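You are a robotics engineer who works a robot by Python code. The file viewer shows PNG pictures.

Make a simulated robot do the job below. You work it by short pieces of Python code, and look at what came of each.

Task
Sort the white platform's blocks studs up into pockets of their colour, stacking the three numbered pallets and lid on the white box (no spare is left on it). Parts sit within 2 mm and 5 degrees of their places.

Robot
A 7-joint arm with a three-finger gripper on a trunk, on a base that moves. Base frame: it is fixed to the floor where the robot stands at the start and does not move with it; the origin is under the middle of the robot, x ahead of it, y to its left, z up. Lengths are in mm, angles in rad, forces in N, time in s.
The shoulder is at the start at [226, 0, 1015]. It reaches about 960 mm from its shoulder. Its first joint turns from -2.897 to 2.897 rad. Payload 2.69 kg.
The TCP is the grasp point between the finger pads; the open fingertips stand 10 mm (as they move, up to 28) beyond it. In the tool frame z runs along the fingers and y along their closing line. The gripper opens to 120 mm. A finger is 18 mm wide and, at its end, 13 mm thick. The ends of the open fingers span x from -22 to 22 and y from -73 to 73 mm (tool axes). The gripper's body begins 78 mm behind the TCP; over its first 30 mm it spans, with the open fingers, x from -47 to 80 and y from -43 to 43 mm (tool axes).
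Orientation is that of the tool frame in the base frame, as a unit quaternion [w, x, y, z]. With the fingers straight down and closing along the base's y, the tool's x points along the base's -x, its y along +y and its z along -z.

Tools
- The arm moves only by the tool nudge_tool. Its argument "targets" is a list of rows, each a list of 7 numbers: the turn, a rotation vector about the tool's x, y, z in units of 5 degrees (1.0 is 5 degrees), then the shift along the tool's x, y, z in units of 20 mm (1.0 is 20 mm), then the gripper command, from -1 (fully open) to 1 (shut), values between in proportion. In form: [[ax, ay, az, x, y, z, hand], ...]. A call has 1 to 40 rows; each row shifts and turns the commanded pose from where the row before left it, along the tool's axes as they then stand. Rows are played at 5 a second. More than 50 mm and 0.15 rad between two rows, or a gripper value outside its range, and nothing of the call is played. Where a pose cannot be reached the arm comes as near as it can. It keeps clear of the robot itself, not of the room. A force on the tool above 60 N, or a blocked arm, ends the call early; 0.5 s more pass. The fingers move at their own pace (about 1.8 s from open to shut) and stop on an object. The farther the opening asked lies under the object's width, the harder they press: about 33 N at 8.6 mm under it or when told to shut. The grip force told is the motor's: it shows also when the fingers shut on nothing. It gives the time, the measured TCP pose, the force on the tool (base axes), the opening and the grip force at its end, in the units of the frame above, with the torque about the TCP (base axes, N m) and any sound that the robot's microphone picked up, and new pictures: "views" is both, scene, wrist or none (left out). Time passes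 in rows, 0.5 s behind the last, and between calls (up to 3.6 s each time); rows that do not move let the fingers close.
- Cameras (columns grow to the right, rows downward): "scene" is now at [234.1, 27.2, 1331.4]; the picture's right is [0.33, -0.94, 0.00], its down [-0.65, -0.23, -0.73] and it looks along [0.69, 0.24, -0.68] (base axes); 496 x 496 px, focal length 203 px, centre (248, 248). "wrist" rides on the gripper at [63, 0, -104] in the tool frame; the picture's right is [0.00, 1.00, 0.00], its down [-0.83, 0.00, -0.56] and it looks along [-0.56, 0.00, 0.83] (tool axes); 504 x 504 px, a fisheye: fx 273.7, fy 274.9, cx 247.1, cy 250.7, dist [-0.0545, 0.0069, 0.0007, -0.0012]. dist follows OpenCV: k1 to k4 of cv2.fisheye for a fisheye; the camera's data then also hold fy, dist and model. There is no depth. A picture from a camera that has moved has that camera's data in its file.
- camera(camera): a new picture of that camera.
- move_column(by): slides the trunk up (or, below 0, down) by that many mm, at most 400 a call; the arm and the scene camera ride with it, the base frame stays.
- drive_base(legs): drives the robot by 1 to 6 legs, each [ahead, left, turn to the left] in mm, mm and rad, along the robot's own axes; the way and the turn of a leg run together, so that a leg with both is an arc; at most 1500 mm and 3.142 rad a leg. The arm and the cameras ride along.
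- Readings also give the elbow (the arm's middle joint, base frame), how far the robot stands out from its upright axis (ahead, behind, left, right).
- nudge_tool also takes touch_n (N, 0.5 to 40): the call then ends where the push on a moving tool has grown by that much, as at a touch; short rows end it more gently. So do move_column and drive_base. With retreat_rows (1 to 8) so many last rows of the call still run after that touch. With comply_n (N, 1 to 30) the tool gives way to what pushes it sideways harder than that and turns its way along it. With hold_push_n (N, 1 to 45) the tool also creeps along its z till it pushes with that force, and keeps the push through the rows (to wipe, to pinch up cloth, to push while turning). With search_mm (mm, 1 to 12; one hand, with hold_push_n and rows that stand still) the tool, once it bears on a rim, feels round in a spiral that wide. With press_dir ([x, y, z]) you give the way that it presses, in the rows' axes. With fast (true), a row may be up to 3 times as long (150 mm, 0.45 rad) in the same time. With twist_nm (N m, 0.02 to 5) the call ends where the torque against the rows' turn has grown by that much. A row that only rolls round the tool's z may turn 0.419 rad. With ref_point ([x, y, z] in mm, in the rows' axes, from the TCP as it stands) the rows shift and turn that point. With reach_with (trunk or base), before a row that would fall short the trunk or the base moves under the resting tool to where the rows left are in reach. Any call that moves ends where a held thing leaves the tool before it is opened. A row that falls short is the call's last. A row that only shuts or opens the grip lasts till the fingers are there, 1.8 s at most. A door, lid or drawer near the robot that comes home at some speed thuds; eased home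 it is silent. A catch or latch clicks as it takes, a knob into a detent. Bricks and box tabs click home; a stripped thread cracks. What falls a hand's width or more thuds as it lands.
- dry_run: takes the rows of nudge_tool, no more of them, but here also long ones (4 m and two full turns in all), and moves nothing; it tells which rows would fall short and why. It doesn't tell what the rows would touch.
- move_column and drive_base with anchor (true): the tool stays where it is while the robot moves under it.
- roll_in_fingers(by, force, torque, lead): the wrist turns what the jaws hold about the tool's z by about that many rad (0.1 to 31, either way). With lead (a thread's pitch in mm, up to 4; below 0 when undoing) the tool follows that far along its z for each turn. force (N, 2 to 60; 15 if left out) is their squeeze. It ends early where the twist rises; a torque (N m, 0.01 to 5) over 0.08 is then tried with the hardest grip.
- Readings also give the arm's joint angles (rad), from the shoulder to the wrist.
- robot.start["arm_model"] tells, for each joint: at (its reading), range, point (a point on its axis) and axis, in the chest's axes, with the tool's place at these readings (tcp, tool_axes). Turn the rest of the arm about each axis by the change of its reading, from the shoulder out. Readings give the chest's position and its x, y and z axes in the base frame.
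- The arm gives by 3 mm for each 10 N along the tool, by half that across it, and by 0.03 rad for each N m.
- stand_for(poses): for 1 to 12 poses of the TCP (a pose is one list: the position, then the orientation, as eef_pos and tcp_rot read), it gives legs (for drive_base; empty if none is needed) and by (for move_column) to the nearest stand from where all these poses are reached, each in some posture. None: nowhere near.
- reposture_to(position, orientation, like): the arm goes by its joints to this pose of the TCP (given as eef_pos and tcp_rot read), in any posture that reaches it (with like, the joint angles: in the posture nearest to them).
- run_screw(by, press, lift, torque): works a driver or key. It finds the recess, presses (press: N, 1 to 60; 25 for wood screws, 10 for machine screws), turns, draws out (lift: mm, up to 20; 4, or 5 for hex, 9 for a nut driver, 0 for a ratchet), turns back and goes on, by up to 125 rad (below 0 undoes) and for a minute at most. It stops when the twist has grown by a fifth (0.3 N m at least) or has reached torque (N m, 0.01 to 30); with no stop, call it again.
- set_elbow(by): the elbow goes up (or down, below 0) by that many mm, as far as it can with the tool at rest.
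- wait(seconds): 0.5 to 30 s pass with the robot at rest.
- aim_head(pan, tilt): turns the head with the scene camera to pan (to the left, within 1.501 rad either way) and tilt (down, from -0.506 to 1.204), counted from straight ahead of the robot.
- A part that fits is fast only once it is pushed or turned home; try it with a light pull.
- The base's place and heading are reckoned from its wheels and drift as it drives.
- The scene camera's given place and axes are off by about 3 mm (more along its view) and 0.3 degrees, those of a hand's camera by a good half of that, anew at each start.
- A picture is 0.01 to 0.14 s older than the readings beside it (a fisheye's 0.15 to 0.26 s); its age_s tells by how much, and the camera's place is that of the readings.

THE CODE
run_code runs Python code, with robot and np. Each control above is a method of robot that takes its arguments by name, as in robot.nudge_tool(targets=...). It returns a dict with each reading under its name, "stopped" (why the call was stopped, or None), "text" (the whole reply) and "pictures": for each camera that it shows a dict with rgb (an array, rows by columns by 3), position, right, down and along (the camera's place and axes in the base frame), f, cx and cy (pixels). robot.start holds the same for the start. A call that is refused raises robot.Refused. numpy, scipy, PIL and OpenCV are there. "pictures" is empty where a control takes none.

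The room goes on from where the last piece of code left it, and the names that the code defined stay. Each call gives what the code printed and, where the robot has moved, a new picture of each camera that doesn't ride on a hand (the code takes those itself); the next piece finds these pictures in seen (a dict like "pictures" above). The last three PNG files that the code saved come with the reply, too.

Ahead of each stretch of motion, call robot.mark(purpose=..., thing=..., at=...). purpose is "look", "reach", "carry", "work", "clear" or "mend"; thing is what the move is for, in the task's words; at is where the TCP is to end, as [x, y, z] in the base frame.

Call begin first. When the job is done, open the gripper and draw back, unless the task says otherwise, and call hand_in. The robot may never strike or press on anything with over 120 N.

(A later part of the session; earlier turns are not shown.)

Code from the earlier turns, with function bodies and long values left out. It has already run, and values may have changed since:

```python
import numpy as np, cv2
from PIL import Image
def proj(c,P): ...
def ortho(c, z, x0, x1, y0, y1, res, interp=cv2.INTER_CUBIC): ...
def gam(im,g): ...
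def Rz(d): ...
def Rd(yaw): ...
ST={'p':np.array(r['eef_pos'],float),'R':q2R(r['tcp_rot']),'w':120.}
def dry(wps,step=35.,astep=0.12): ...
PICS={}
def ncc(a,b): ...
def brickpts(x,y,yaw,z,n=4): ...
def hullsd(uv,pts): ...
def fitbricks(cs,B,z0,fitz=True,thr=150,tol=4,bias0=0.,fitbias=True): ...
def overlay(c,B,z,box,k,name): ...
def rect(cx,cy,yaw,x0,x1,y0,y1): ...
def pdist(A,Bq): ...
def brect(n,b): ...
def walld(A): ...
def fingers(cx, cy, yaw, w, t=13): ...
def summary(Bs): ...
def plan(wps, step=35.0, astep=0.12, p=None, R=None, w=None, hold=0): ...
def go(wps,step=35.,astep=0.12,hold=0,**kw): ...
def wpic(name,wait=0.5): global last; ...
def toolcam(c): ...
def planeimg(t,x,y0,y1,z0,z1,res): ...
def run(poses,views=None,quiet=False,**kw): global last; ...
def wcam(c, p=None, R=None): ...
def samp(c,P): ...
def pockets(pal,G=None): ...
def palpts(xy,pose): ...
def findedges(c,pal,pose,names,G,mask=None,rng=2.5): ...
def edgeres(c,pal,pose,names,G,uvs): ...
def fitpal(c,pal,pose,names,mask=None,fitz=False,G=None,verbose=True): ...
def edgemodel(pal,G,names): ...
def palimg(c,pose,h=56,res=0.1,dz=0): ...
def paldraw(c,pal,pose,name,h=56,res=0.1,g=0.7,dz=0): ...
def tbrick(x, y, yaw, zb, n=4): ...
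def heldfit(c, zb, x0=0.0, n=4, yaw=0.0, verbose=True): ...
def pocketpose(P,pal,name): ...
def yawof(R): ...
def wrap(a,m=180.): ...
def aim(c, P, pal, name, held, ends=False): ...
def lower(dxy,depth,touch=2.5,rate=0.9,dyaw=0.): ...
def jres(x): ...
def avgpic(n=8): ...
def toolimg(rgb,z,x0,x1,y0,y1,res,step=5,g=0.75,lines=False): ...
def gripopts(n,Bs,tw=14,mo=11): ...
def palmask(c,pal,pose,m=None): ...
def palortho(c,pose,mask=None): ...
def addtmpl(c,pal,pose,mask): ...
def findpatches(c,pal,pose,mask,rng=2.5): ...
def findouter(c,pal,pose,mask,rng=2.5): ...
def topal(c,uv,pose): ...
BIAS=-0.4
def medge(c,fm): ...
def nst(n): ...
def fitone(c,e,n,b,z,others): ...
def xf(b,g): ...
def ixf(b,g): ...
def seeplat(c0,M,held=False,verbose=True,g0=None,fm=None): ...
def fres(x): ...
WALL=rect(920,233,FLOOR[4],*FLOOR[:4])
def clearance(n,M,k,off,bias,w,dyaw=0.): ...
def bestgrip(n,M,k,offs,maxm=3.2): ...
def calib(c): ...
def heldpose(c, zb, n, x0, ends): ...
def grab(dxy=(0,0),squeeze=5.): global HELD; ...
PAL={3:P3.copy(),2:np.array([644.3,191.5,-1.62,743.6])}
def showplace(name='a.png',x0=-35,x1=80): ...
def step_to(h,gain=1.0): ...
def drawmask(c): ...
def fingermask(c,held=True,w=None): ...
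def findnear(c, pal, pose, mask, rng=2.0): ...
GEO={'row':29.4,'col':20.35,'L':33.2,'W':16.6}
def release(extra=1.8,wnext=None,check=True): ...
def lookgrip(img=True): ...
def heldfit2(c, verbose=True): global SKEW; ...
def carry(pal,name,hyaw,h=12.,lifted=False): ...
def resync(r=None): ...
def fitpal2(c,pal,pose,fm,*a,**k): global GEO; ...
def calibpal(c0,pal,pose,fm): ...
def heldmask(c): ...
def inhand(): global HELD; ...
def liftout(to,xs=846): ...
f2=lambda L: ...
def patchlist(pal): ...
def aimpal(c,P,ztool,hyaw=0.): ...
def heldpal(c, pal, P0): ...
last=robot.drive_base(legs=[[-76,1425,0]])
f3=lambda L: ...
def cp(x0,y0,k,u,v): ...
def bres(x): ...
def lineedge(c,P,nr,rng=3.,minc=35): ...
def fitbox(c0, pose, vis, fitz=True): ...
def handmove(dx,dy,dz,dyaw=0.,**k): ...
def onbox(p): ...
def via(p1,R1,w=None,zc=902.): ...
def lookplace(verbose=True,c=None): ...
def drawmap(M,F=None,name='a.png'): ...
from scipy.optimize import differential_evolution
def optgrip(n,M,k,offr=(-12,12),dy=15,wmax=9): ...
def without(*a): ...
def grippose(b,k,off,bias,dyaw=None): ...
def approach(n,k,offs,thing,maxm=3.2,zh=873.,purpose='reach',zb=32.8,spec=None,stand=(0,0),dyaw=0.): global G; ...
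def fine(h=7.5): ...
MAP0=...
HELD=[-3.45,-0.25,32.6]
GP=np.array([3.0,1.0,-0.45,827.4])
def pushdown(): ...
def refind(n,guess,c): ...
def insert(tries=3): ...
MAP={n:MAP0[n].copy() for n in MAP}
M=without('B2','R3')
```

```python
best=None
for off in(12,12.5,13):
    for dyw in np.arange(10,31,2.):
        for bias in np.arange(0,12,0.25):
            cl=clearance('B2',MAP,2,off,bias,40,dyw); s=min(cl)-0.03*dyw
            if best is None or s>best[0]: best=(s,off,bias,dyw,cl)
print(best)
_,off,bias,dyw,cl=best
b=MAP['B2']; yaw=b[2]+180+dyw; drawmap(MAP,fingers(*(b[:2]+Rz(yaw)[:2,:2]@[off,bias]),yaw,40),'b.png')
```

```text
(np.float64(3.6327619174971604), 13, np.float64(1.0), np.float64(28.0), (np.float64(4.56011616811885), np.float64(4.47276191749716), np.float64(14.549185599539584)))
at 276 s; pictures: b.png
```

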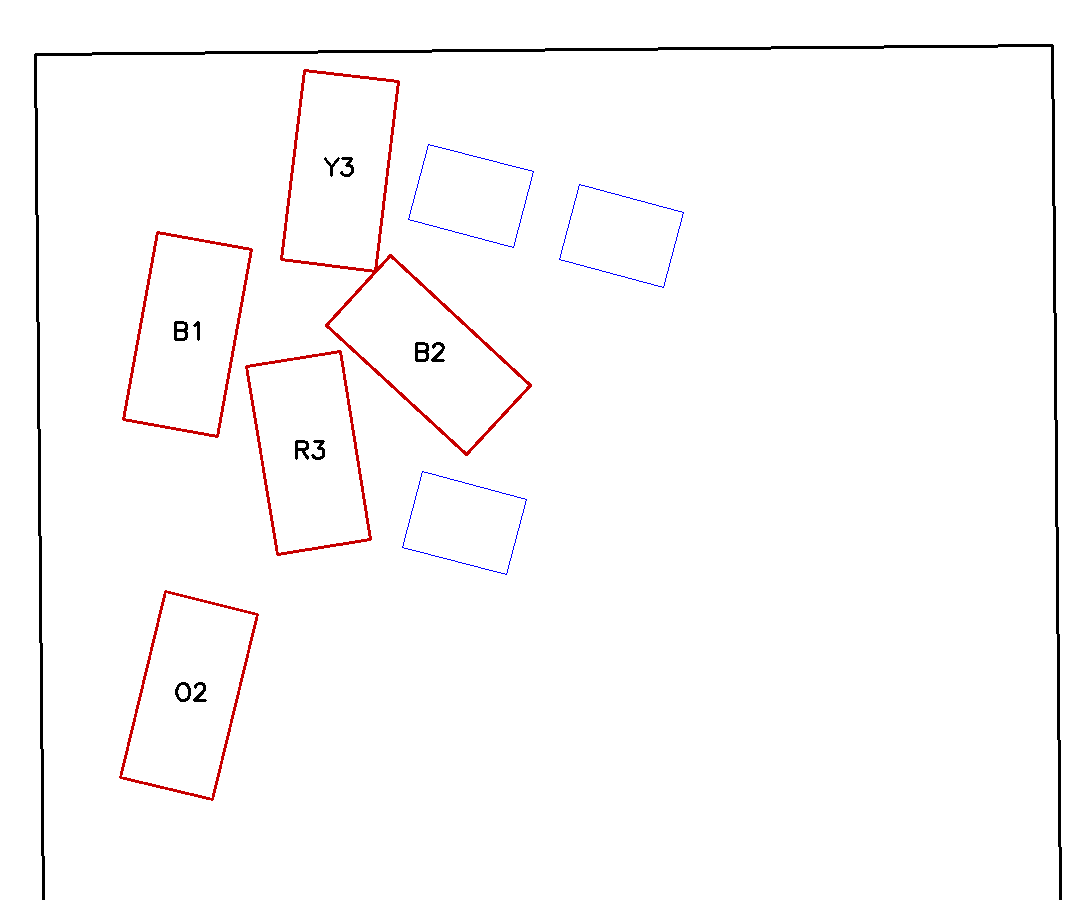

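```python
import inspect
print(GEO); print(pockets(1),pockets(2),pockets(3)); print(GP,WALL)
print(list(PICS.keys())[-30:])
```

```text
{'row': 29.4, 'col': 20.35, 'L': 33.85, 'W': 17.1}
{'FL': (29.4, 20.35, 33.85), 'FR': (29.4, -20.35, 33.85), 'NL': (-29.4, 20.35, 33.85), 'NR': (-29.4, -20.35, 33.85), 'C': (0, 0, 33.85)} {'FL': (29.4, 20.35, 33.85), 'FR': (29.4, -20.35, 33.85), 'NL': (-29.4, 20.35, 33.85), 'NR': (-29.4, -20.35, 33.85), 'C': (0, 0, 33.85)} {'FL': (29.4, 20.35, 33.85), 'FR': (29.4, -20.35, 33.85), 'NL': (-29.4, 20.35, 33.85), 'NR': (-29.4, -20.35, 33.85), 'C': (0, 0, 17.1)}
[  3.     1.    -0.45 827.4 ] [[ 813.86  147.73]
 [1027.48  149.63]
 [1025.97  319.13]
 [ 812.36  317.24]]
['W28', 'W29', 'g72', 'h73', 'p74', 'p75', 'p76', 'p77', 'p78', 'r79', 'g80', 'g81', 'h82', 'l83', 'p84', 'p85', 'p86', 'p87', 'r88', 'g89', 'u1', 'g91', 'h92', 'p93', 'p94', 'p95', 'p96', 'p97', 'p98', 'r99']
at 276 s; pictures: none, as the robot has not moved
```

```python
b=MAP['B2']; 
def fset(n,k,off,bias,w,dyaw):
    b=MAP[n]; yaw=b[2]+90*k+dyaw; c=b[:2]+Rz(yaw)[:2,:2]@[off,bias]; return fingers(*c,yaw,w,13.2)
drawmap(MAP,fset('B2',2,13,1,40,28),'a.png')
c=PICS['g91']; Image.fromarray(gam(ortho(wcam(c),833,880,1035,145,325,0.2),0.8)).save('b.png')
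for n in MAP:
    for k in range(4):
        print(n,k,round(MAP[n][2]+90*k),optgrip(n,MAP,k,(-12,12) if k%2==0 else (-4,4),dy=10,wmax=12))
```

```text
O2 0 -14 (array([11.8, -0.9, 18.5,  0. ]), array([0.4, 5.5, 0.4]))
O2 1 76 (array([-1.1,  0.2, 37.1, 10. ]), array([1.4, 1.4, 1.4]))
O2 2 166 (array([-6.3,  4. , 26.5,  0. ]), array([1.4, 1.5, 1.4]))
O2 3 256 (array([  4. ,  -3.7,  40.2, -10. ]), array([0.3, 0.3, 4.6]))
R3 0 9 (array([-11.6,  -2.3,  17.6,  10. ]), array([-2.8, -2.8, 22.2]))
R3 1 99 (array([-3. ,  3.7, 35.9,  8.6]), array([-2.7, -2.7, 30.8]))
R3 2 189 (array([12. , -3.6, 17.1, -0.1]), array([-2.9, -2.9, 19.6]))
R3 3 279 (array([  4. ,   3.7,  43.3, -10. ]), array([ 0.9, -7.9, 27. ]))
B1 0 -10 (array([ 6.9,  1.3, 16.8,  1.9]), array([-1.3, -1.3, -0.8]))
B1 1 80 (array([ 4. ,  3.9, 43.8,  7.5]), array([ 1.2, -3.4, -3.3]))
B1 2 170 (array([ 6.8, -2.7, 16.8, -5.1]), array([-3.6, -3.7, -3.6]))
B1 3 260 (array([-4. ,  4. , 43.8, 10. ]), array([ 0.9, -0.9, -0.7]))
B2 0 47 (array([ 8.5, -3.5, 17. , -3.2]), array([-3.1, -3.1, 20.1]))
B2 1 137 (array([ 4. ,  3.6, 34.7, 10. ]), array([-3.3, -3.4, 31.3]))
B2 2 227 (array([12. ,  0.5, 22.7,  9.7]), array([ 0.4,  0.4, 23.6]))
B2 3 317 (array([ 1.6, -4. , 32.8, -9.1]), array([-3.3, -3.6, 15.3]))
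Y3 0 -7 (array([-11.6,  -3.9,  20.2,   9.9]), array([-3.1, -3.1,  9.7]))
Y3 1 83 (array([-3.9,  4. , 39.8, -9.9]), array([ -1.1, -10.2, -10.3]))
Y3 2 173 (array([ 2.4,  3.9, 27.7,  8.5]), array([ 0.2, -0.4, -0.4]))
Y3 3 263 (array([-4. , -4. , 32.8,  6.5]), array([-3.5, -7. , -7.1]))
at 276 s; pictures: a.png, b.png
```

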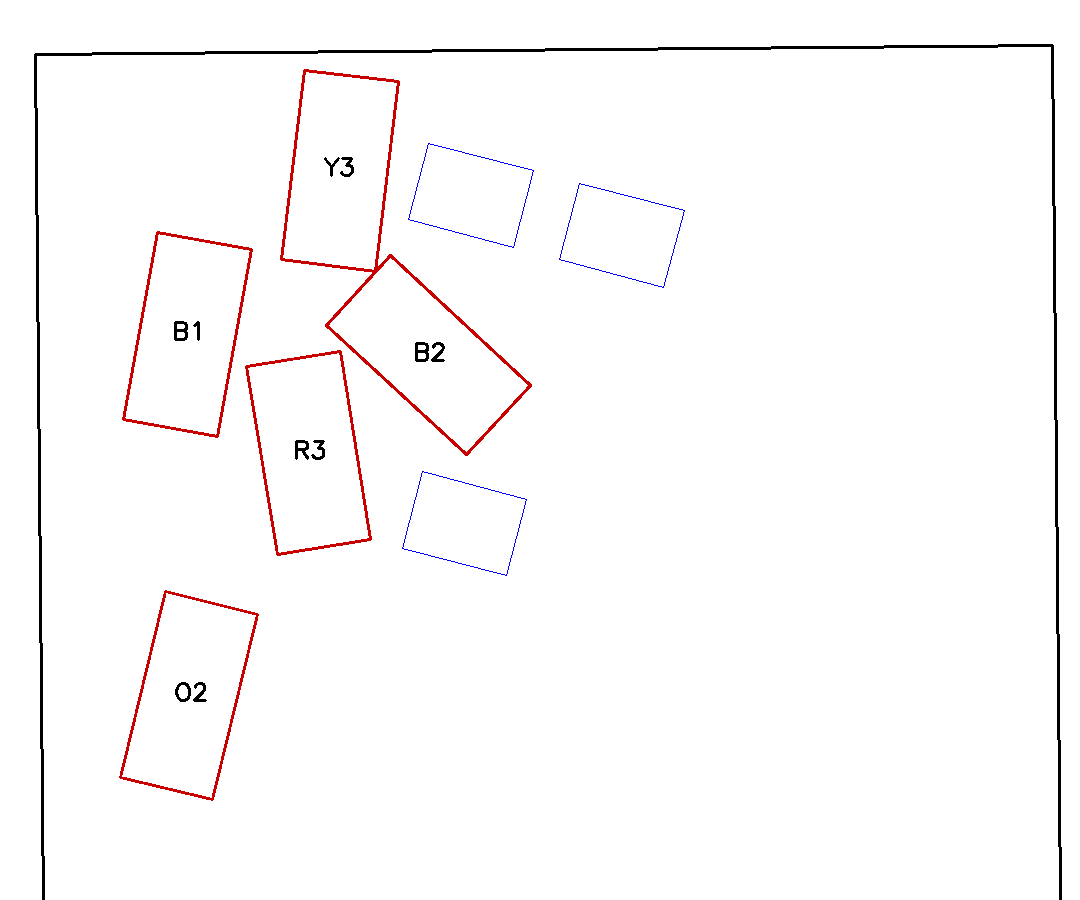

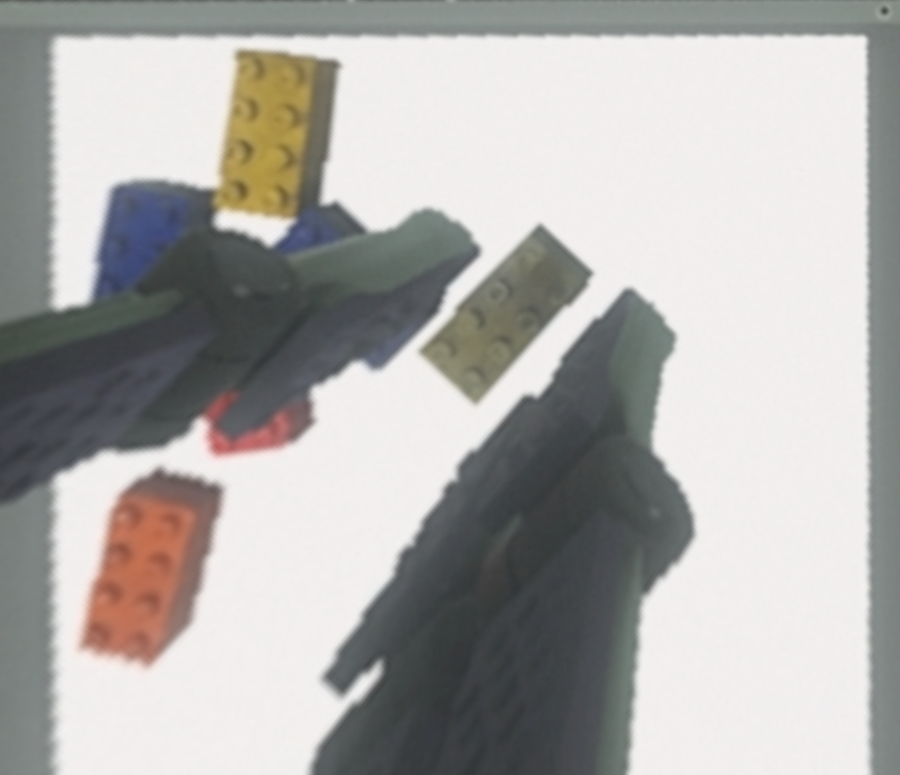

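```python
for off in (4,6,8,10,12):
    for dy in (15,25,32):
        f=lambda x:-min(clearance('B2',MAP,2,off,x[0],x[1],dy))
        so=differential_evolution(f,[(-5,5),(18,48)],seed=1,maxiter=25,popsize=8,polish=False)
        print(off,dy,so.x.round(1),np.round(clearance('B2',MAP,2,off,so.x[0],so.x[1],dy),1))
```

```text
4 15 [ 3.6 24.7] [-2.8 -2.8 15.8]
4 25 [ 4.9 38.3] [ 0.3 -2.6  8.9]
4 32 [ 5.  47.8] [ 3.8 -5.5  5.1]
6 15 [ 0.8 21.3] [-1.9 -1.9 20.7]
6 25 [ 5.  38.1] [ 0.2 -0.7  9.6]
6 32 [ 5.  47.8] [ 3.8 -3.5  5.5]
8 15 [ 4.4 30.6] [-0.9 -0.9 14.4]
8 25 [ 4.4 38.1] [ 0.8  0.8 10.7]
8 32 [ 5. 48.] [ 3.9 -1.5  5.8]
10 15 [ 3.4 30.6] [ 0.1  0.1 16.2]
10 25 [ 2.1 36.1] [ 2.   2.  14.4]
10 32 [ 5. 48.] [3.9 0.5 6.2]
12 15 [ 1.4 28.5] [ 1.1  1.1 19.8]
12 25 [ 0.7 35.8] [ 3.3  3.3 16.6]
12 32 [ 5. 48.] [3.9 2.5 6.6]
at 276 s; pictures: none, as the robot has not moved
```

```python
print([j['range'] for j in robot.start['arm_model']['joints']] if 'joints' in robot.start['arm_model'] else robot.start['arm_model'])
f=lambda x:-min(clearance('B2',MAP,2,10.5,x[0],x[1],x[2]))
so=differential_evolution(f,[(-5,5),(18,48),(15,30)],seed=1,maxiter=25,popsize=8,polish=False); print(so.x,clearance('B2',MAP,2,10.5,*so.x))
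print(last['joint angles'])
xy,yaw=grippose(xf(MAP['B2'],GP),2,10.5,so.x[0],so.x[2]); print(xy,yaw)
wp=via(np.r_[xy,875],Rd(yaw),37); dry(wp,38,0.14)
```

```text
{'at': [-0.73339, 2.11098, 0.96918, 2.06088, 0.80303, 1.7579, 1.56713], 'range': [[-2.86234, 2.86234], [-1.15192, 2.16421], [-2.56563, 2.56563], [0.03491, 2.56563], [-2.86234, 2.86234], [-2.00713, 2.00713], [-3.00197, 3.00197]], 'point': [[100.0, 0.0, 100.0], [100.0, 0.0, 0.0], [168.8, 62.0, 55.5], [341.2, 178.2, 202.2], [366.2, 69.5, 247.8], [365.2, -171.1, 293.4], [365.2, -171.1, 223.4]], 'axis': [[0.0, 0.0, -1.0], [0.6693, -0.743, 0.0], [0.6372, 0.574, 0.5142], [0.6938, -0.1368, -0.707], [-0.0039, -0.9825, 0.1863], [1.0, -0.004, -0.0002], [-0.0002, -0.0002, -1.0]], 'slides': [False, False, False, False, False, False, False], 'tcp': [365.2, -171.1, 58.0], 'tool_axes': [[-1.0, 0.0003, 0.0002], [0.0003, 1.0, -0.0002], [-0.0002, -0.0002, -1.0]]}
[ 4.97 44.84 27.6 ] (np.float64(3.081539082348924), np.float64(3.070571968026999), np.float64(7.726492733017124))
[-1.126, 1.628, 1.508, 2.395, 1.485, 1.569, 0.309]
[981.21 242.71] 254.276887805799
every row is in reach
at 276 s; pictures: scene
```

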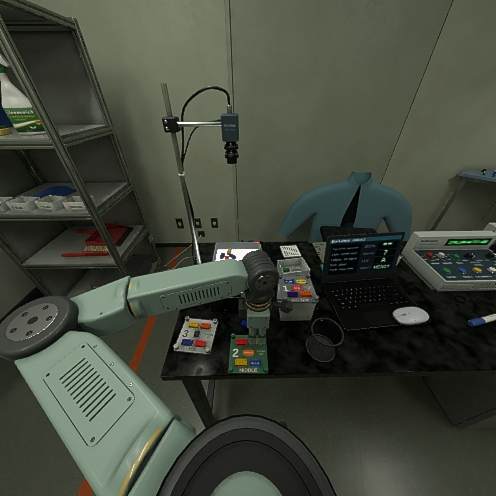

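```python
print(clearance('B2',MAP,2,10.5,2.2,37.6,26))
approach('B2',2,None,'blue block',spec=(10.5,2.2,37.6,None),dyaw=26.,zh=875.)
```

```text
(np.float64(2.5294258002902272), np.float64(2.6518118202931737), np.float64(13.84558340209458))
{'n': 'B2', 'k': 2, 'off': 10.5, 'bias': 2.2, 'w': 37.6, 'thing': 'blue block', 'zb': 32.8, 'dyaw': 26.0} None
plat [  2.93   1.33  -0.29 827.15] floor in tool 49.05 rms 0.43 moved {}
to grip [ -1.11   1.16 -16.25] 0.6 pts 280 unexplained 0 q7 -1.758
at 282 s; pictures: scene, a.png
```

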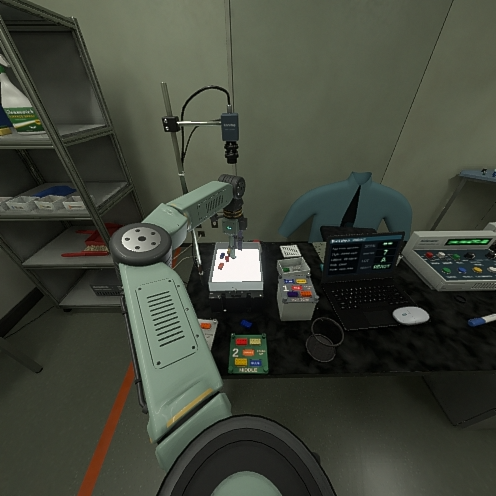

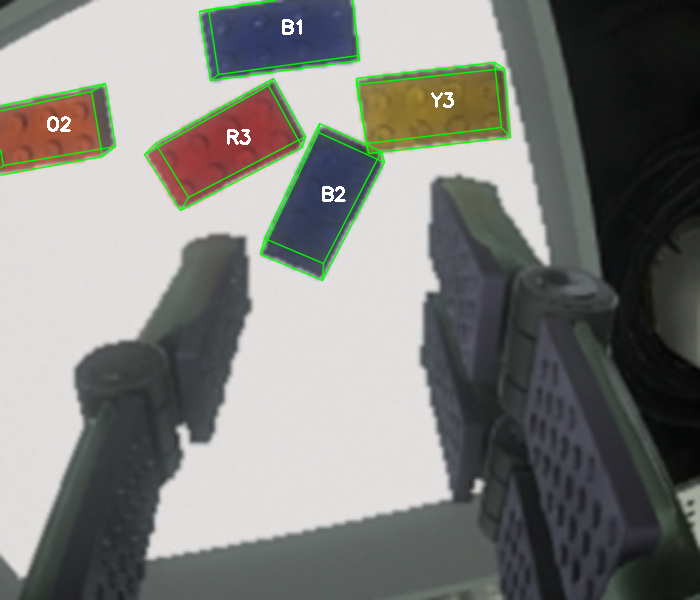

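```python
if grab():
    c=inhand(); g,out,cnt=seeplat(c,without('B2'),g0=G['g'],held=True,verbose=False); overlay(wcam(c),out,g[3],(110,60,390,340),2.5,'a.png')
```

```text
t 284.0 pos [976.7, 244.9, 859.3] err [-0.44  0.26  0.55] rot err [-0.14  0.18  0.04] F [-0.1, 0.4, 0.0] w 16.1 g 16.4 stop None
   q [-0.67, 1.826, 1.726, 1.185, 1.274, 1.527, -1.778] elbow [645.8, 389.3, 1100.0] []
plat [  1.77   2.14  -0.04 827.9 ] floor in tool 31.4 rms 0.72 moved {'R3': [-1.2, 0.1, -1.0]}
code63:11: RuntimeWarning: Mean of empty slice
  a,b,sl=heldpose(c,zb,n,G['off'],ends); HELD=[np.nanmean([a+0.25,b-0.25]),-0.25,zb]; print('held',np.round(HELD,2),'near,far',round(a,2),round(b,2),'skew',round(sl,1),'w',c['w'])
held [  nan -0.25 31.4 ] near,far nan nan skew nan w 16.1
at 285 s; pictures: scene, b.png, a.png
```

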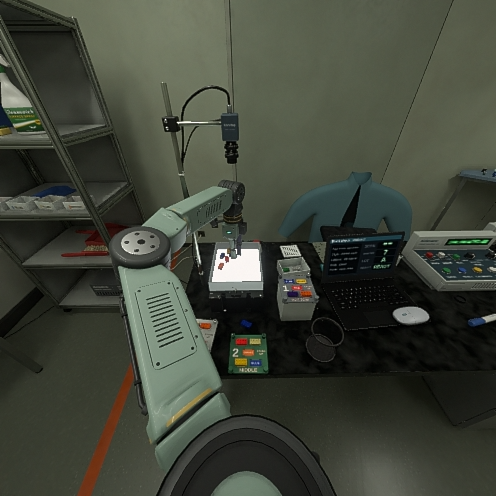

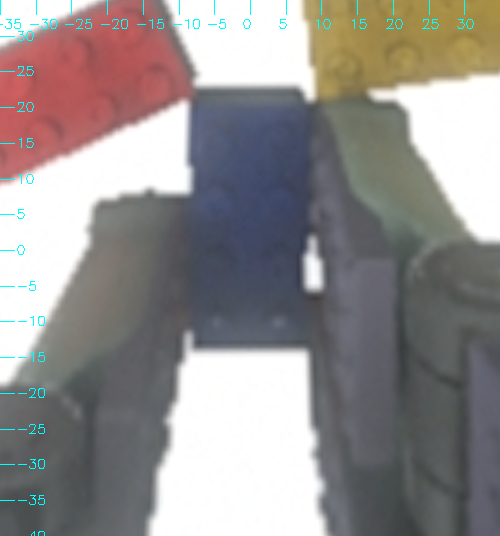

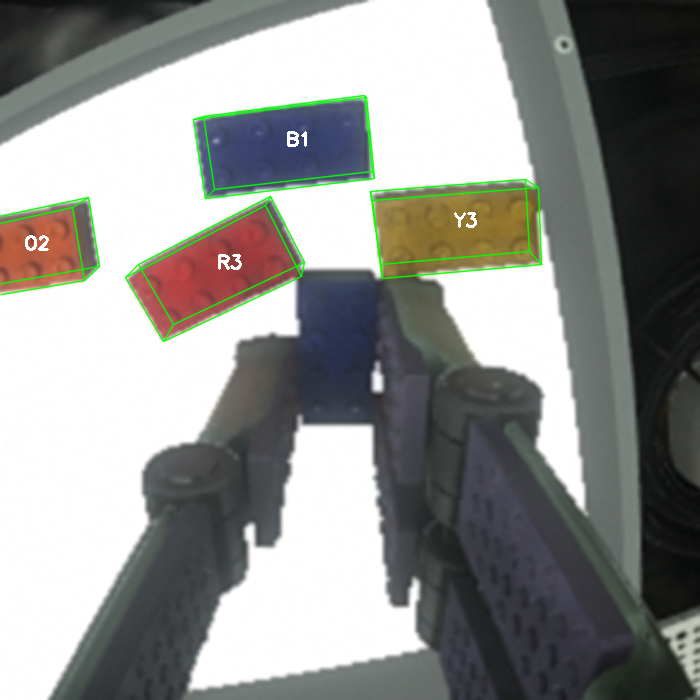

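```python
G['off']=7.0; c=inhand()
g,out,cnt=seeplat(c,without('B2'),g0=G['g'],held=True); print(MAP, G['g'])
print(pocketpose(PAL[1],1,'FL'))
```

```text
plat [  1.85   2.03  -0.01 827.84] floor in tool 31.46 rms 0.62 moved {}
held [ 7.1  -0.25 31.46] near,far 7.1 7.1 skew -0.0 w 16.1
plat [  1.84   2.04  -0.02 827.84] floor in tool 31.46 rms 0.62 moved {}
{'O2': array([919.11, 293.58, -13.65]), 'R3': array([958.35, 273.74,   8.14]), 'B1': array([979.34, 293.84, -10.27]), 'B2': array([975.87, 253.67,  47.13]), 'Y3': array([1006.6 ,  268.45,   -6.98])} [  2.93   1.33  -0.29 827.15]
[830.2   59.73 842.95]
at 285 s; pictures: scene, b.png
```

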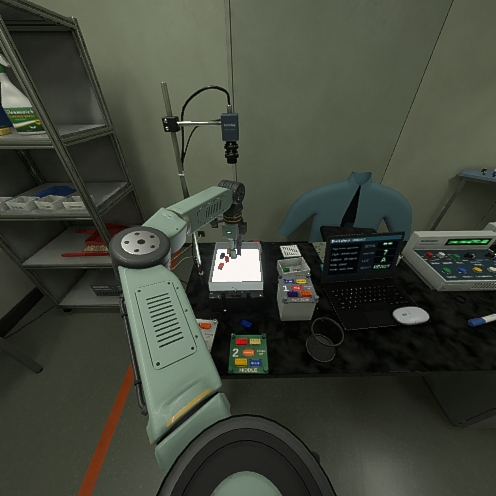

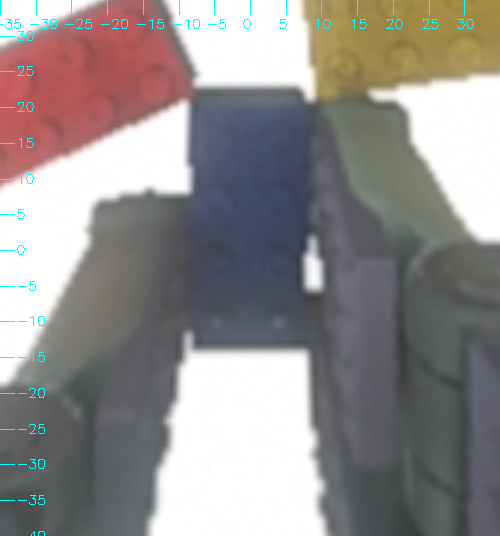

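```python
HELD[2]=31.8; G['skew']=0; G['shift']=(0,0)
P=PAL[1]; R=Rd(P[2]+270); p1=pocketpose(P,1,'FL')-R@np.array(HELD)+[0,0,13]
r=dry(via(p1,R),38,0.14)
if 'every row' in r['text']:
    carry(1,'FL',270,h=13); showplace()
```

```text
every row is in reach
t 287.6 pos [831.0, 52.5, 887.7] err [ 0.5   0.87 -0.05] rot err [0.16 0.   0.01] F [0.9, 0.6, 0.5] w 16.1 g 16.7 stop None
   q [-0.607, 1.925, 1.599, 1.745, 1.227, 1.489, -2.707] elbow [645.2, 361.6, 1140.4] []
pal 1 [800.2   39.09   0.41 842.09] sd [0.03 0.06 0.06 0.1 ] lab (21, 0.21) txt (8, 0.05) out (20, 0.25) near 7 0.08
to pocket [ -1.64   0.29 -13.53] 0.0 Fz [0.53, 0.47, 0.0]
at 288 s; pictures: scene, a.png
```

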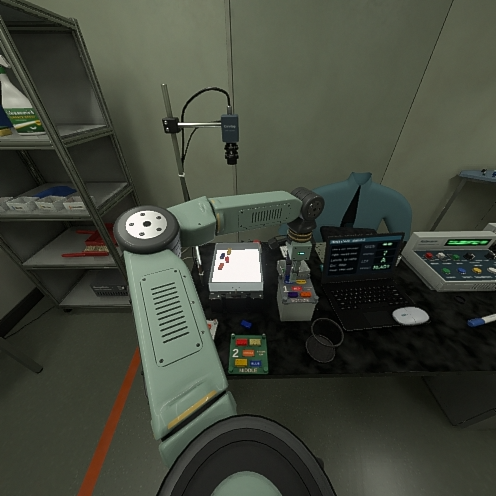

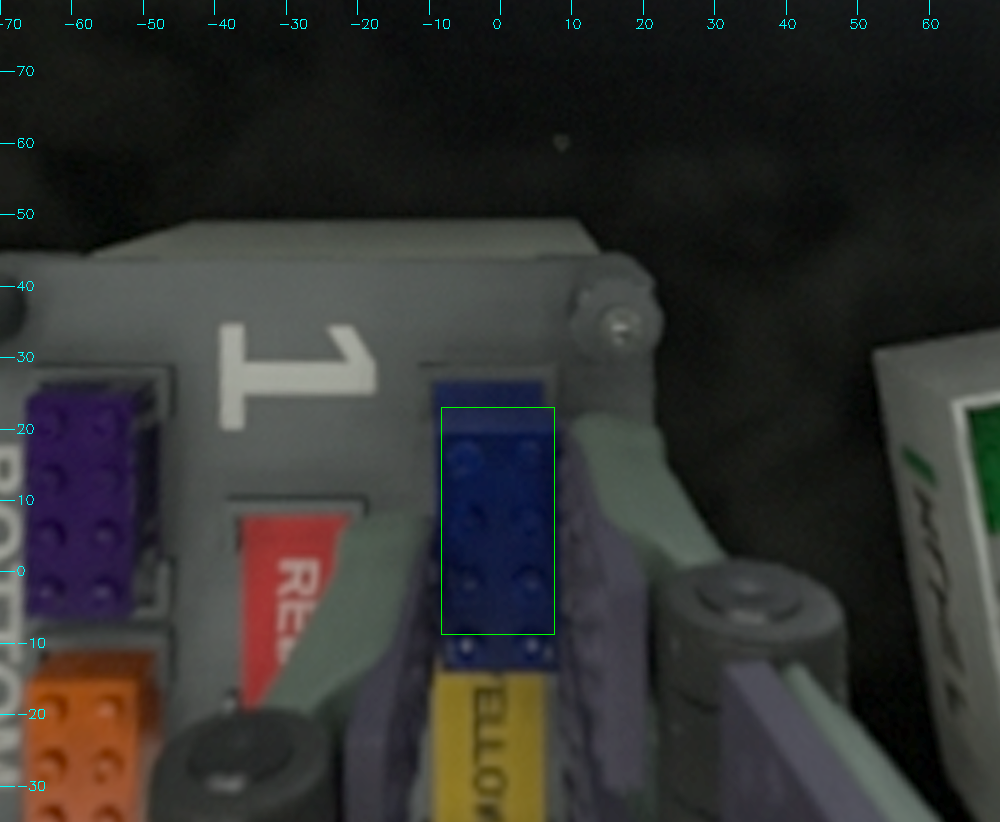

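```python
ok=insert(); print(ok); showplace()
```

```text
pal 1 [800.14  38.22   0.34 841.93] sd [0.04 0.06 0.07 0.1 ] lab (18, 0.2) txt (10, 0.06) out (19, 0.2) near 6 0.22
to pocket [-0.38  0.58 -4.29] -0.07 Fz [0.17, -0.06, -0.36]
STOPPED stopped in row 7: the force on the tool changed by as much as was asked; the commanded pose now lies on the row's line, as far along as the tool got
pal 1 [799.68  39.07   0.48 842.35] sd [0.03 0.06 0.06 0.09] lab (19, 0.28) txt (10, 0.05) out (20, 0.2) near 13 0.28
to pocket [ 0.43 -0.49 -0.27] 0.08 Fz [-0.31, 0.2, 0.09]
True
at 292 s; pictures: scene, a.png
```

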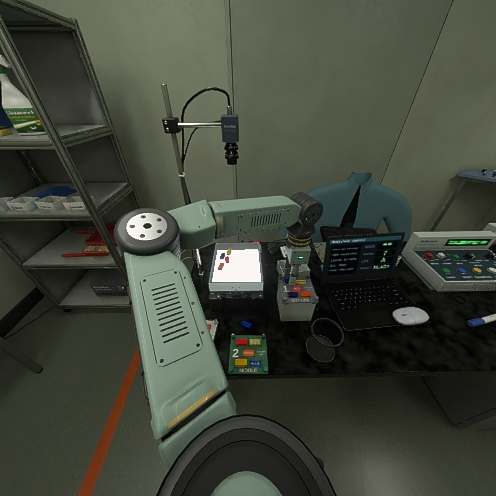

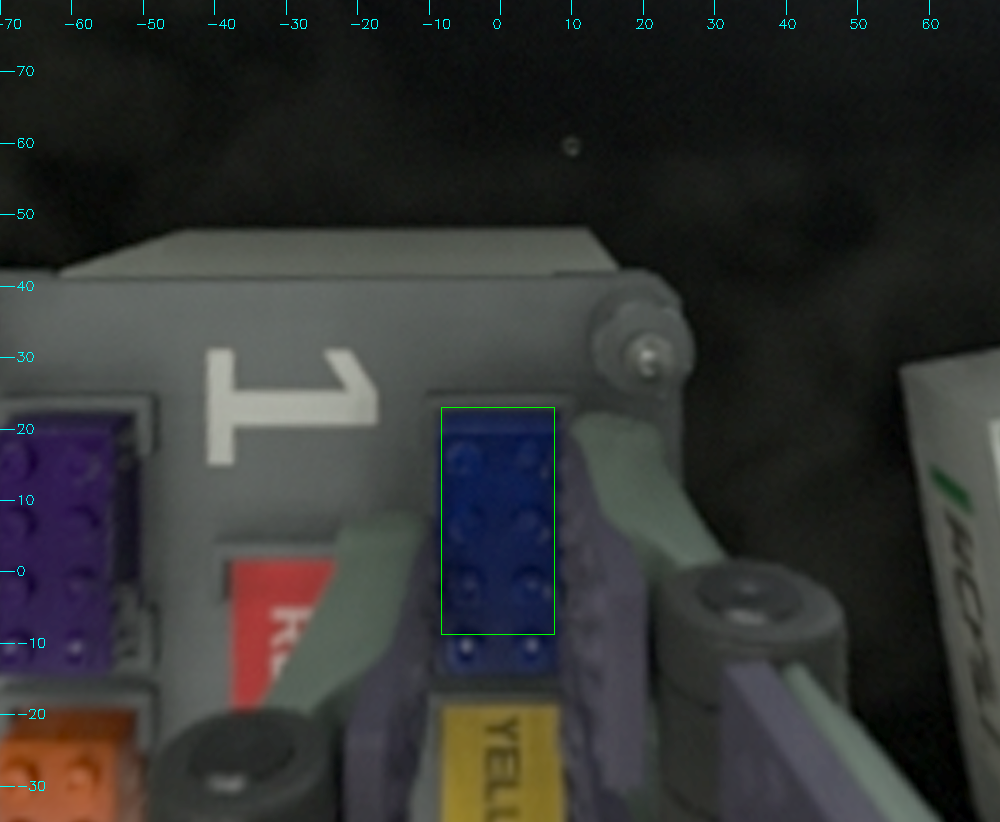

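```python
release(3.6)
print(MAP.keys())
for n,k,offr in [('R3',1,(-7,7)),('R3',3,(-7,7)),('R3',0,(-11,-5)),('R3',2,(-11,11)),('O2',1,(-6,6)),('O2',3,(-6,6)),('Y3',2,(-10,10))]:
    print(n,k,optgrip(n,MAP,k,offr,dy=20,wmax=18))
drawmap(MAP)
```

```text
open 19.4 0.1 [0.2, 0.2, 0.1]
dict_keys(['O2', 'R3', 'B1', 'Y3'])
R3 1 (array([-6.3,  4. , 40.2,  6.7]), array([-0.2, -0.2, 34.7]))
R3 3 (array([  7. ,  -2.4,  41.4, -18.5]), array([ 0.6,  0.6, 33.5]))
R3 0 (array([-9.4, -2.7, 21.9, 20. ]), array([-2. , -2. , 19.2]))
R3 2 (array([ 7.1, -3.2, 32.9, -4.2]), array([ 4.2,  4.1, 11.1]))
O2 1 (array([-0.9,  0.8, 48.6, 19.3]), array([5.9, 5.8, 5.8]))
O2 3 (array([  1.2,  -1.1,  35. , -17.9]), array([0.6, 0.6, 0.7]))
Y3 2 (array([ 2. ,  2.3, 33.8, -7.7]), array([5.6, 5.6, 5.6]))
at 295 s; pictures: scene, c.png, a.png
```

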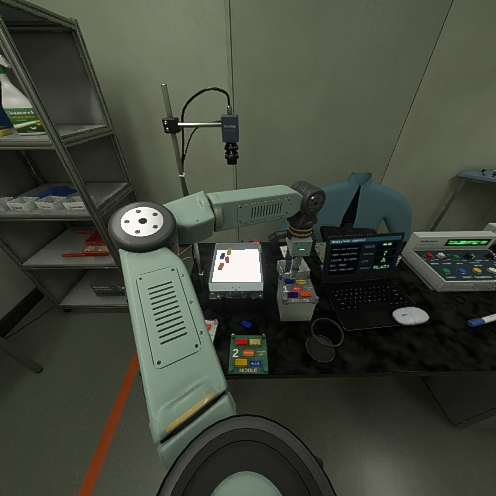

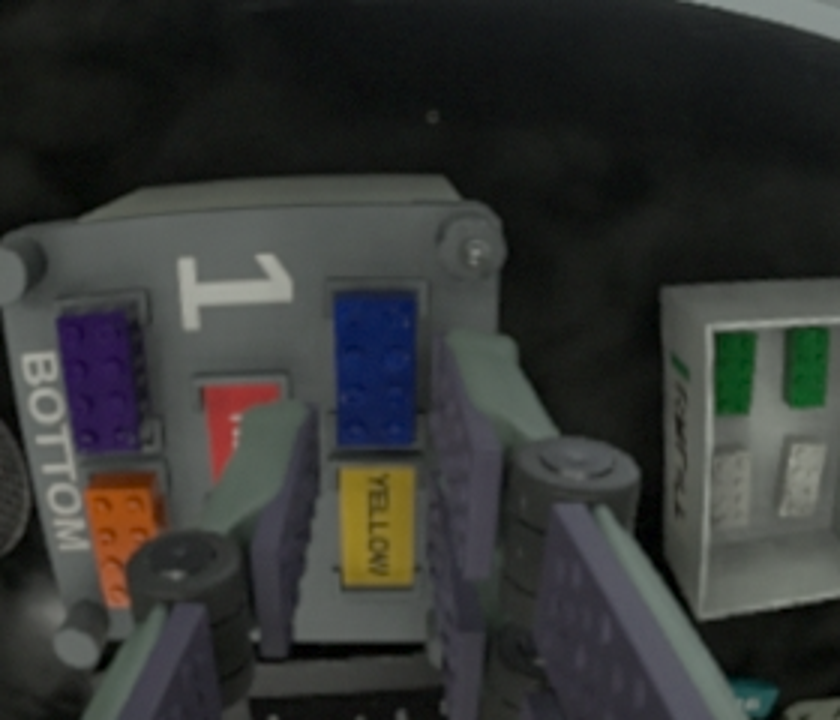

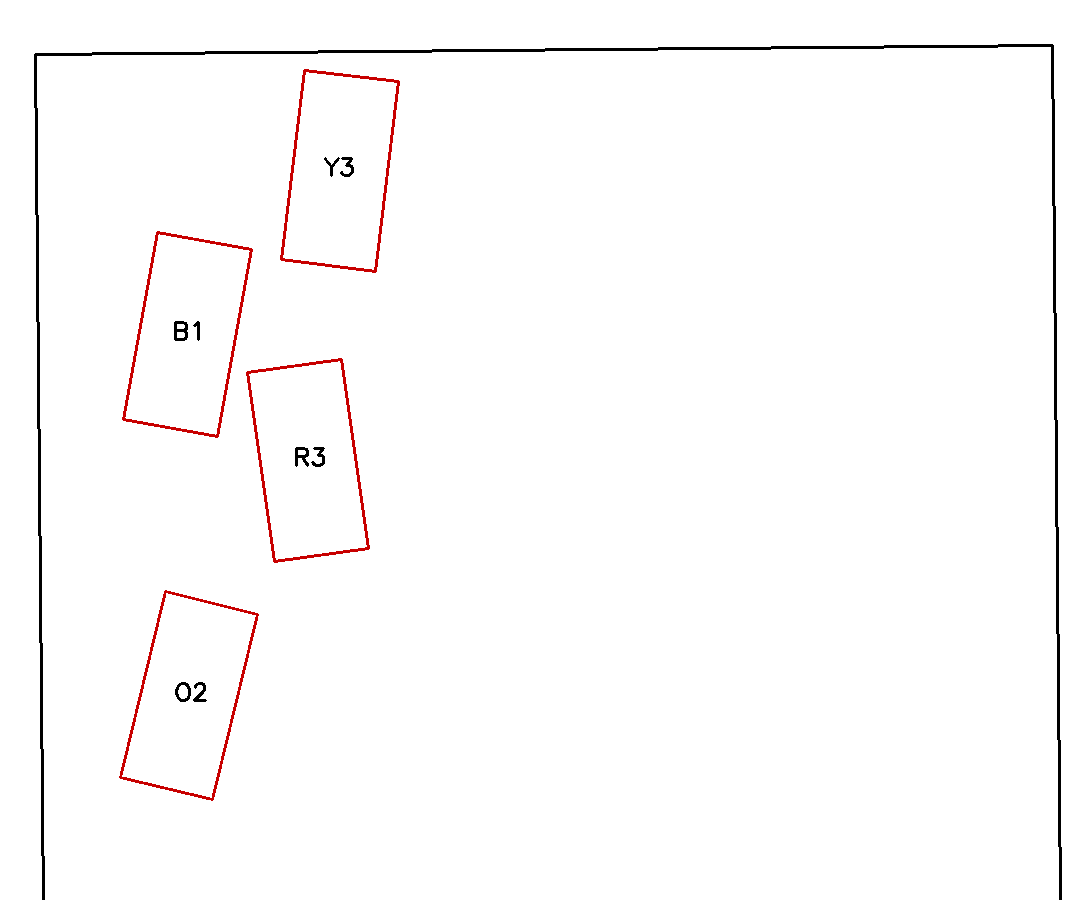

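```python
print(clearance('R3',MAP,2,7.3,-0.3,24.5,-2))
approach('R3',2,None,'red block',spec=(7.3,-0.3,24.5,None),dyaw=-2.,zh=875.)
```

```text
(np.float64(3.4999104689793685), np.float64(2.952371949993716), np.float64(18.207881622545106))
{'n': 'R3', 'k': 2, 'off': 7.3, 'bias': -0.3, 'w': 24.5, 'thing': 'red block', 'zb': 32.8, 'dyaw': -2.0} None
plat [  1.99   1.03  -0.3  828.52] floor in tool 47.58 rms 0.65 moved {}
to grip [ -0.52   0.23 -14.78] 0.82 pts 320 unexplained 0 q7 -0.623
at 298 s; pictures: scene, a.png
```

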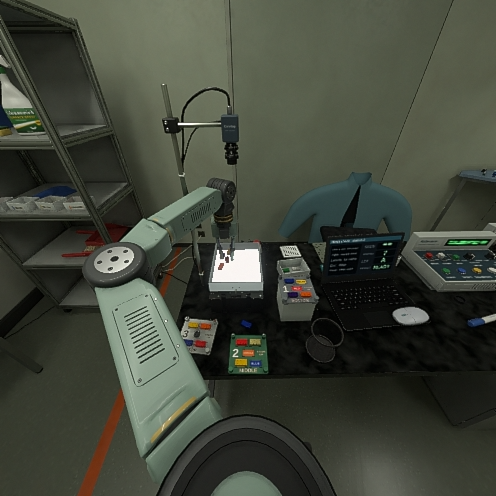

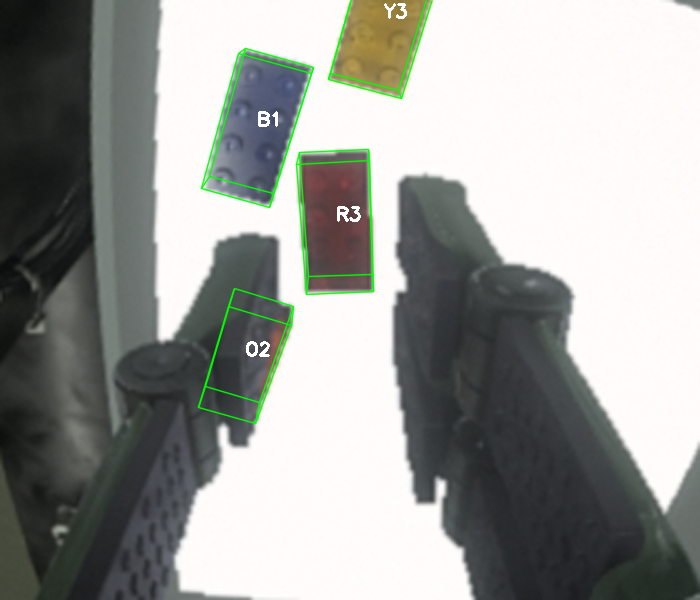

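```python
if grab():
    p0=ST['p'].copy(); b0=MAP['R3'].copy()
    robot.mark(purpose='carry',thing='red block',at=[float(v) for v in p0+[0,-28,0]])
    go([(p0+[0,-5,3],None,None),(p0+[0,-24,3],None,None),(p0+[0,-28,0.6],None,None)],step=12,quiet=True)
    r=run([(ST['p'].copy(),ST['R'],22.)],quiet=True); print(r['width'],r['contact_force'])
    MAP['R3']=np.r_[b0[:2]+[0,-28],b0[2]-2]
    G=dict(n='R3',k=1,off=-2.8,bias=0.,w=38.,thing='red block',zb=32.5,dyaw=0.,g=G['g'])
    xy,yaw=grippose(xf(MAP['R3'],G['g']),1,-2.8,0.); p0=ST['p'].copy()
    robot.mark(purpose='reach',thing='red block',at=[float(xy[0]),float(xy[1]),860.])
    y0=yawof(ST['R'])%360
    go([(p0+[0,0,13],None,None),(np.r_[xy*0.5+p0[:2]*0.5,876],Rd((y0+yaw)/2),38.),(np.r_[xy,875],Rd(yaw),38.)],step=[8,30,30],astep=0.14,quiet=True)
    lookgrip()
```

```text
t 300.3 pos [952.8, 274.7, 858.5] err [-1.08  0.71 -1.72] rot err [-0.01  0.11  0.25] F [0.2, -0.4, 0.7] w 15.7 g 16.5 stop None
   q [-0.787, 1.731, 1.574, 1.306, 1.417, 1.609, -0.648] elbow [627.2, 424.1, 1073.6] []
22.4 [-0.2, 0.9, 0.1]
plat [  1.97   0.72  -0.4  827.65] floor in tool 46.45 rms 0.53 moved {'Y3': [0.5, 1.0, -0.9]}
to grip [  0.46  -1.44 -13.95] 0.26 pts 326 unexplained 0 q7 0.899
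at 306 s; pictures: scene, a.png
```

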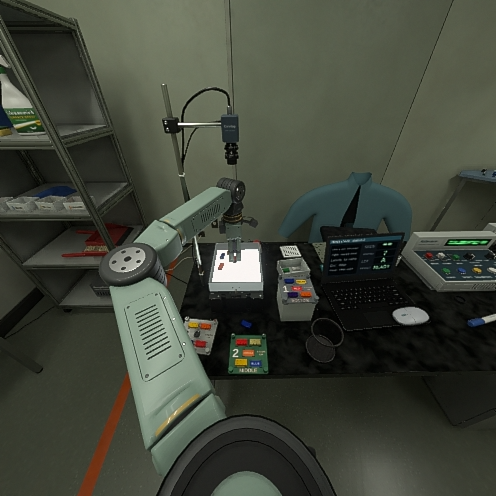

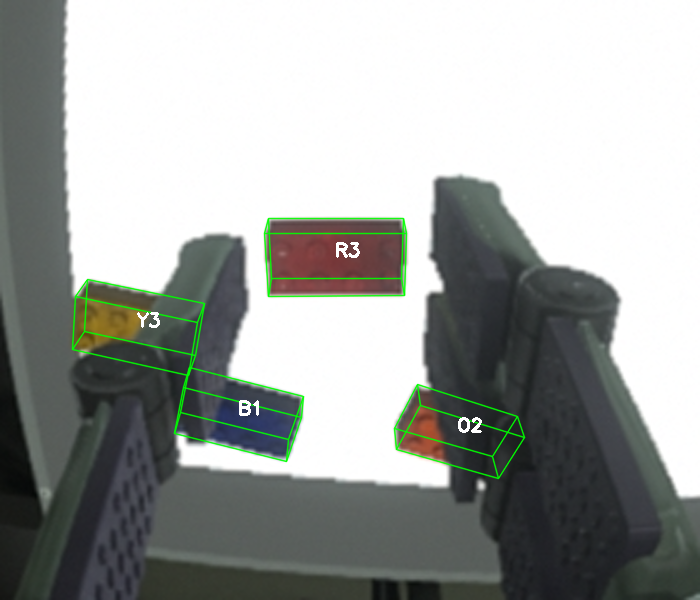

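```python
G['off']=-2.4
if grab(dxy=(0,0.4)):
    c=inhand()
    print(HELD)
```

```text
t 308.3 pos [959.9, 243.4, 860.4] err [-1.    0.69 -0.65] rot err [-0.08 -0.09  0.38] F [-0.9, 0.1, 0.6] w 31.7 g 15.3 stop None
   q [-0.728, 1.698, 1.529, 1.286, 1.459, 1.644, 0.881] elbow [639.3, 407.9, 1066.7] []
plat [  1.7    1.69  -0.29 827.52] floor in tool 32.98 rms 0.46 moved {'O2': [0.2, -0.9, 0.9], 'B1': [0.7, -0.4, -0.8]}
held [-3.15 -0.25 32.98] near,far -3.5 -2.8 skew 0.3 w 31.7
[np.float64(-3.1499999999999977), -0.25, np.float64(32.97506787270879)]
at 309 s; pictures: scene, b.png
```

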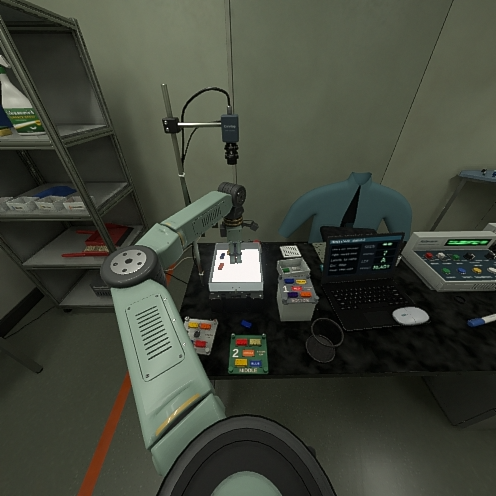

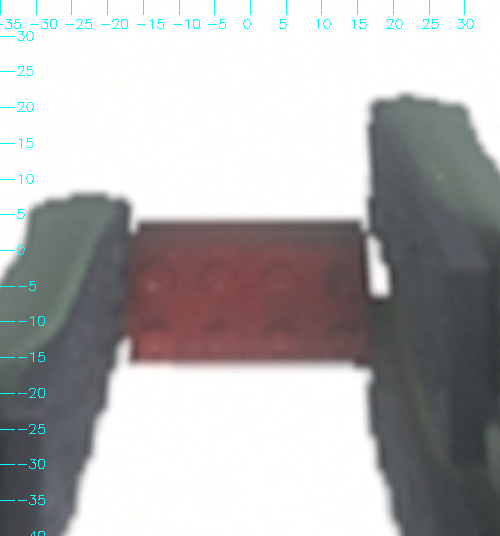

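```python
x=heldfit2(c); HELD[0]=(x[0]+HELD[0])/2; G['skew']=float(x[1]); G['shift']=(0,0)
print(HELD,G['skew'])
if abs(x[1])<1.0:
    carry(1,'C',180,h=14); showplace()
```

```text
held fit x, skew [-3.05  0.15] 218 rms 0.38
[np.float64(-3.1007437224916856), -0.25, np.float64(32.97506787270879)] 0.14967825626628467
t 312.2 pos [802.4, 37.7, 888.4] err [-0.63  0.05 -0.84] rot err [-0.23 -0.12  0.1 ] F [0.9, -0.1, -0.4] w 31.7 g 15.3 stop None
   q [-0.613, 1.857, 1.513, 1.831, 1.279, 1.548, -1.244] elbow [654.6, 369.6, 1122.7] []
pal 1 [799.81  38.23   0.56 842.56] sd [0.05 0.05 0.1  0.11] lab (28, 0.1) txt (6, 0.04) out (24, 0.17) near 0 0
to pocket [  0.67   0.45 -12.46] 0.02 Fz [0.08, 0.31, 0.13]
at 313 s; pictures: scene, b.png, a.png
```

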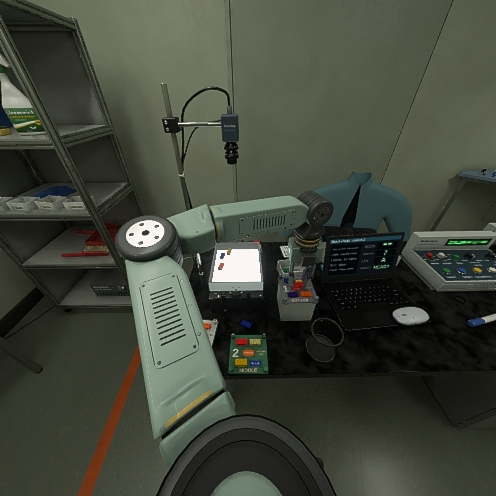

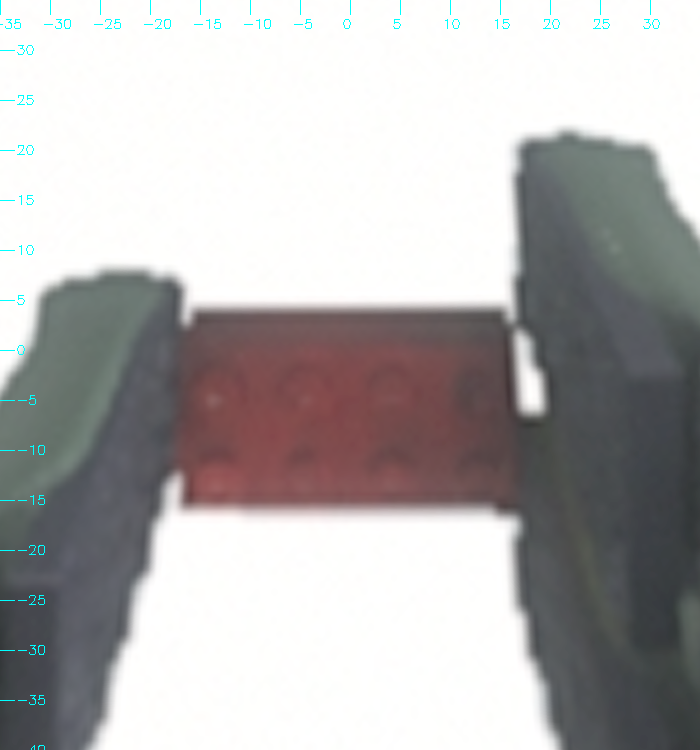

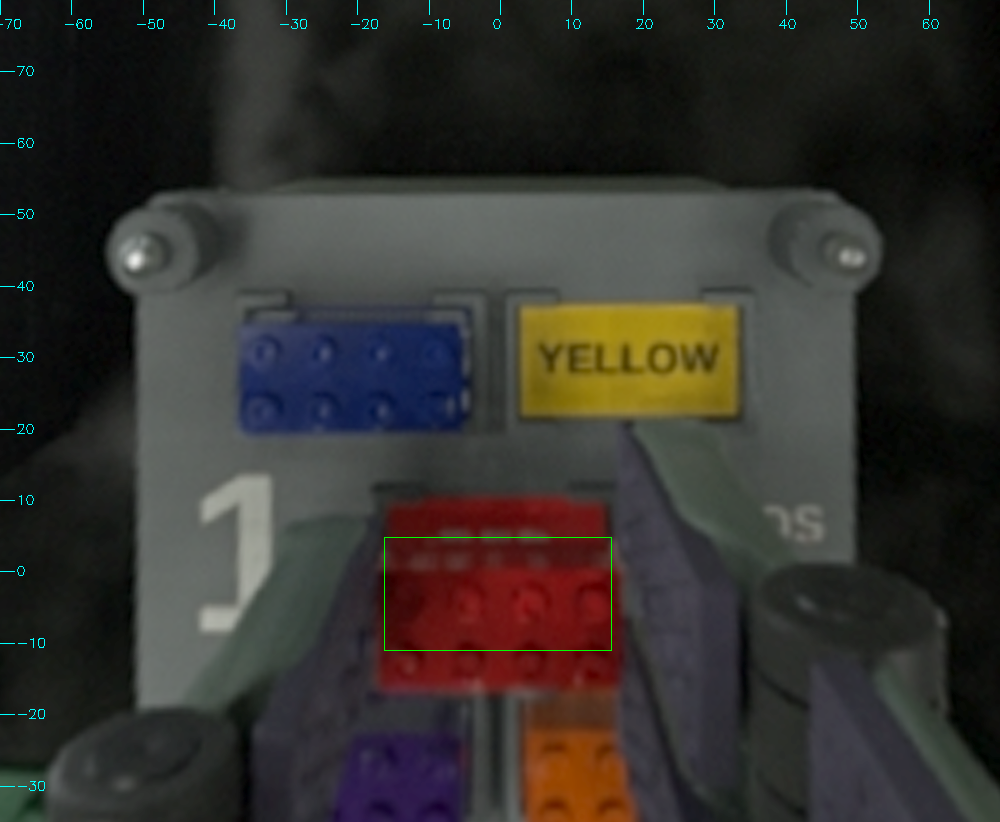

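```python
G['shift']=(-0.2,0); G['d'][0]-=0.2
ok=insert(); print(ok); showplace()
```

```text
pal 1 [799.97  38.     0.43 842.48] sd [0.06 0.06 0.13 0.1 ] lab (19, 0.11) txt (6, 0.09) out (23, 0.13) near 0 0
to pocket [ 0.14  0.52 -3.73] -0.1 Fz [0.19, 0.05, 0.12]
STOPPED stopped in row 7: the force on the tool changed by as much as was asked; the commanded pose now lies on the row's line, as far along as the tool got
pal 1 [798.89  38.55   0.6  842.56] sd [0.06 0.06 0.11 0.09] lab (18, 0.1) txt (6, 0.08) out (24, 0.07) near 0 0
to pocket [-0.24 -0.42 -0.75] 0.06 Fz [-0.01, -0.25, 0.29]
True
at 317 s; pictures: scene, a.png
```

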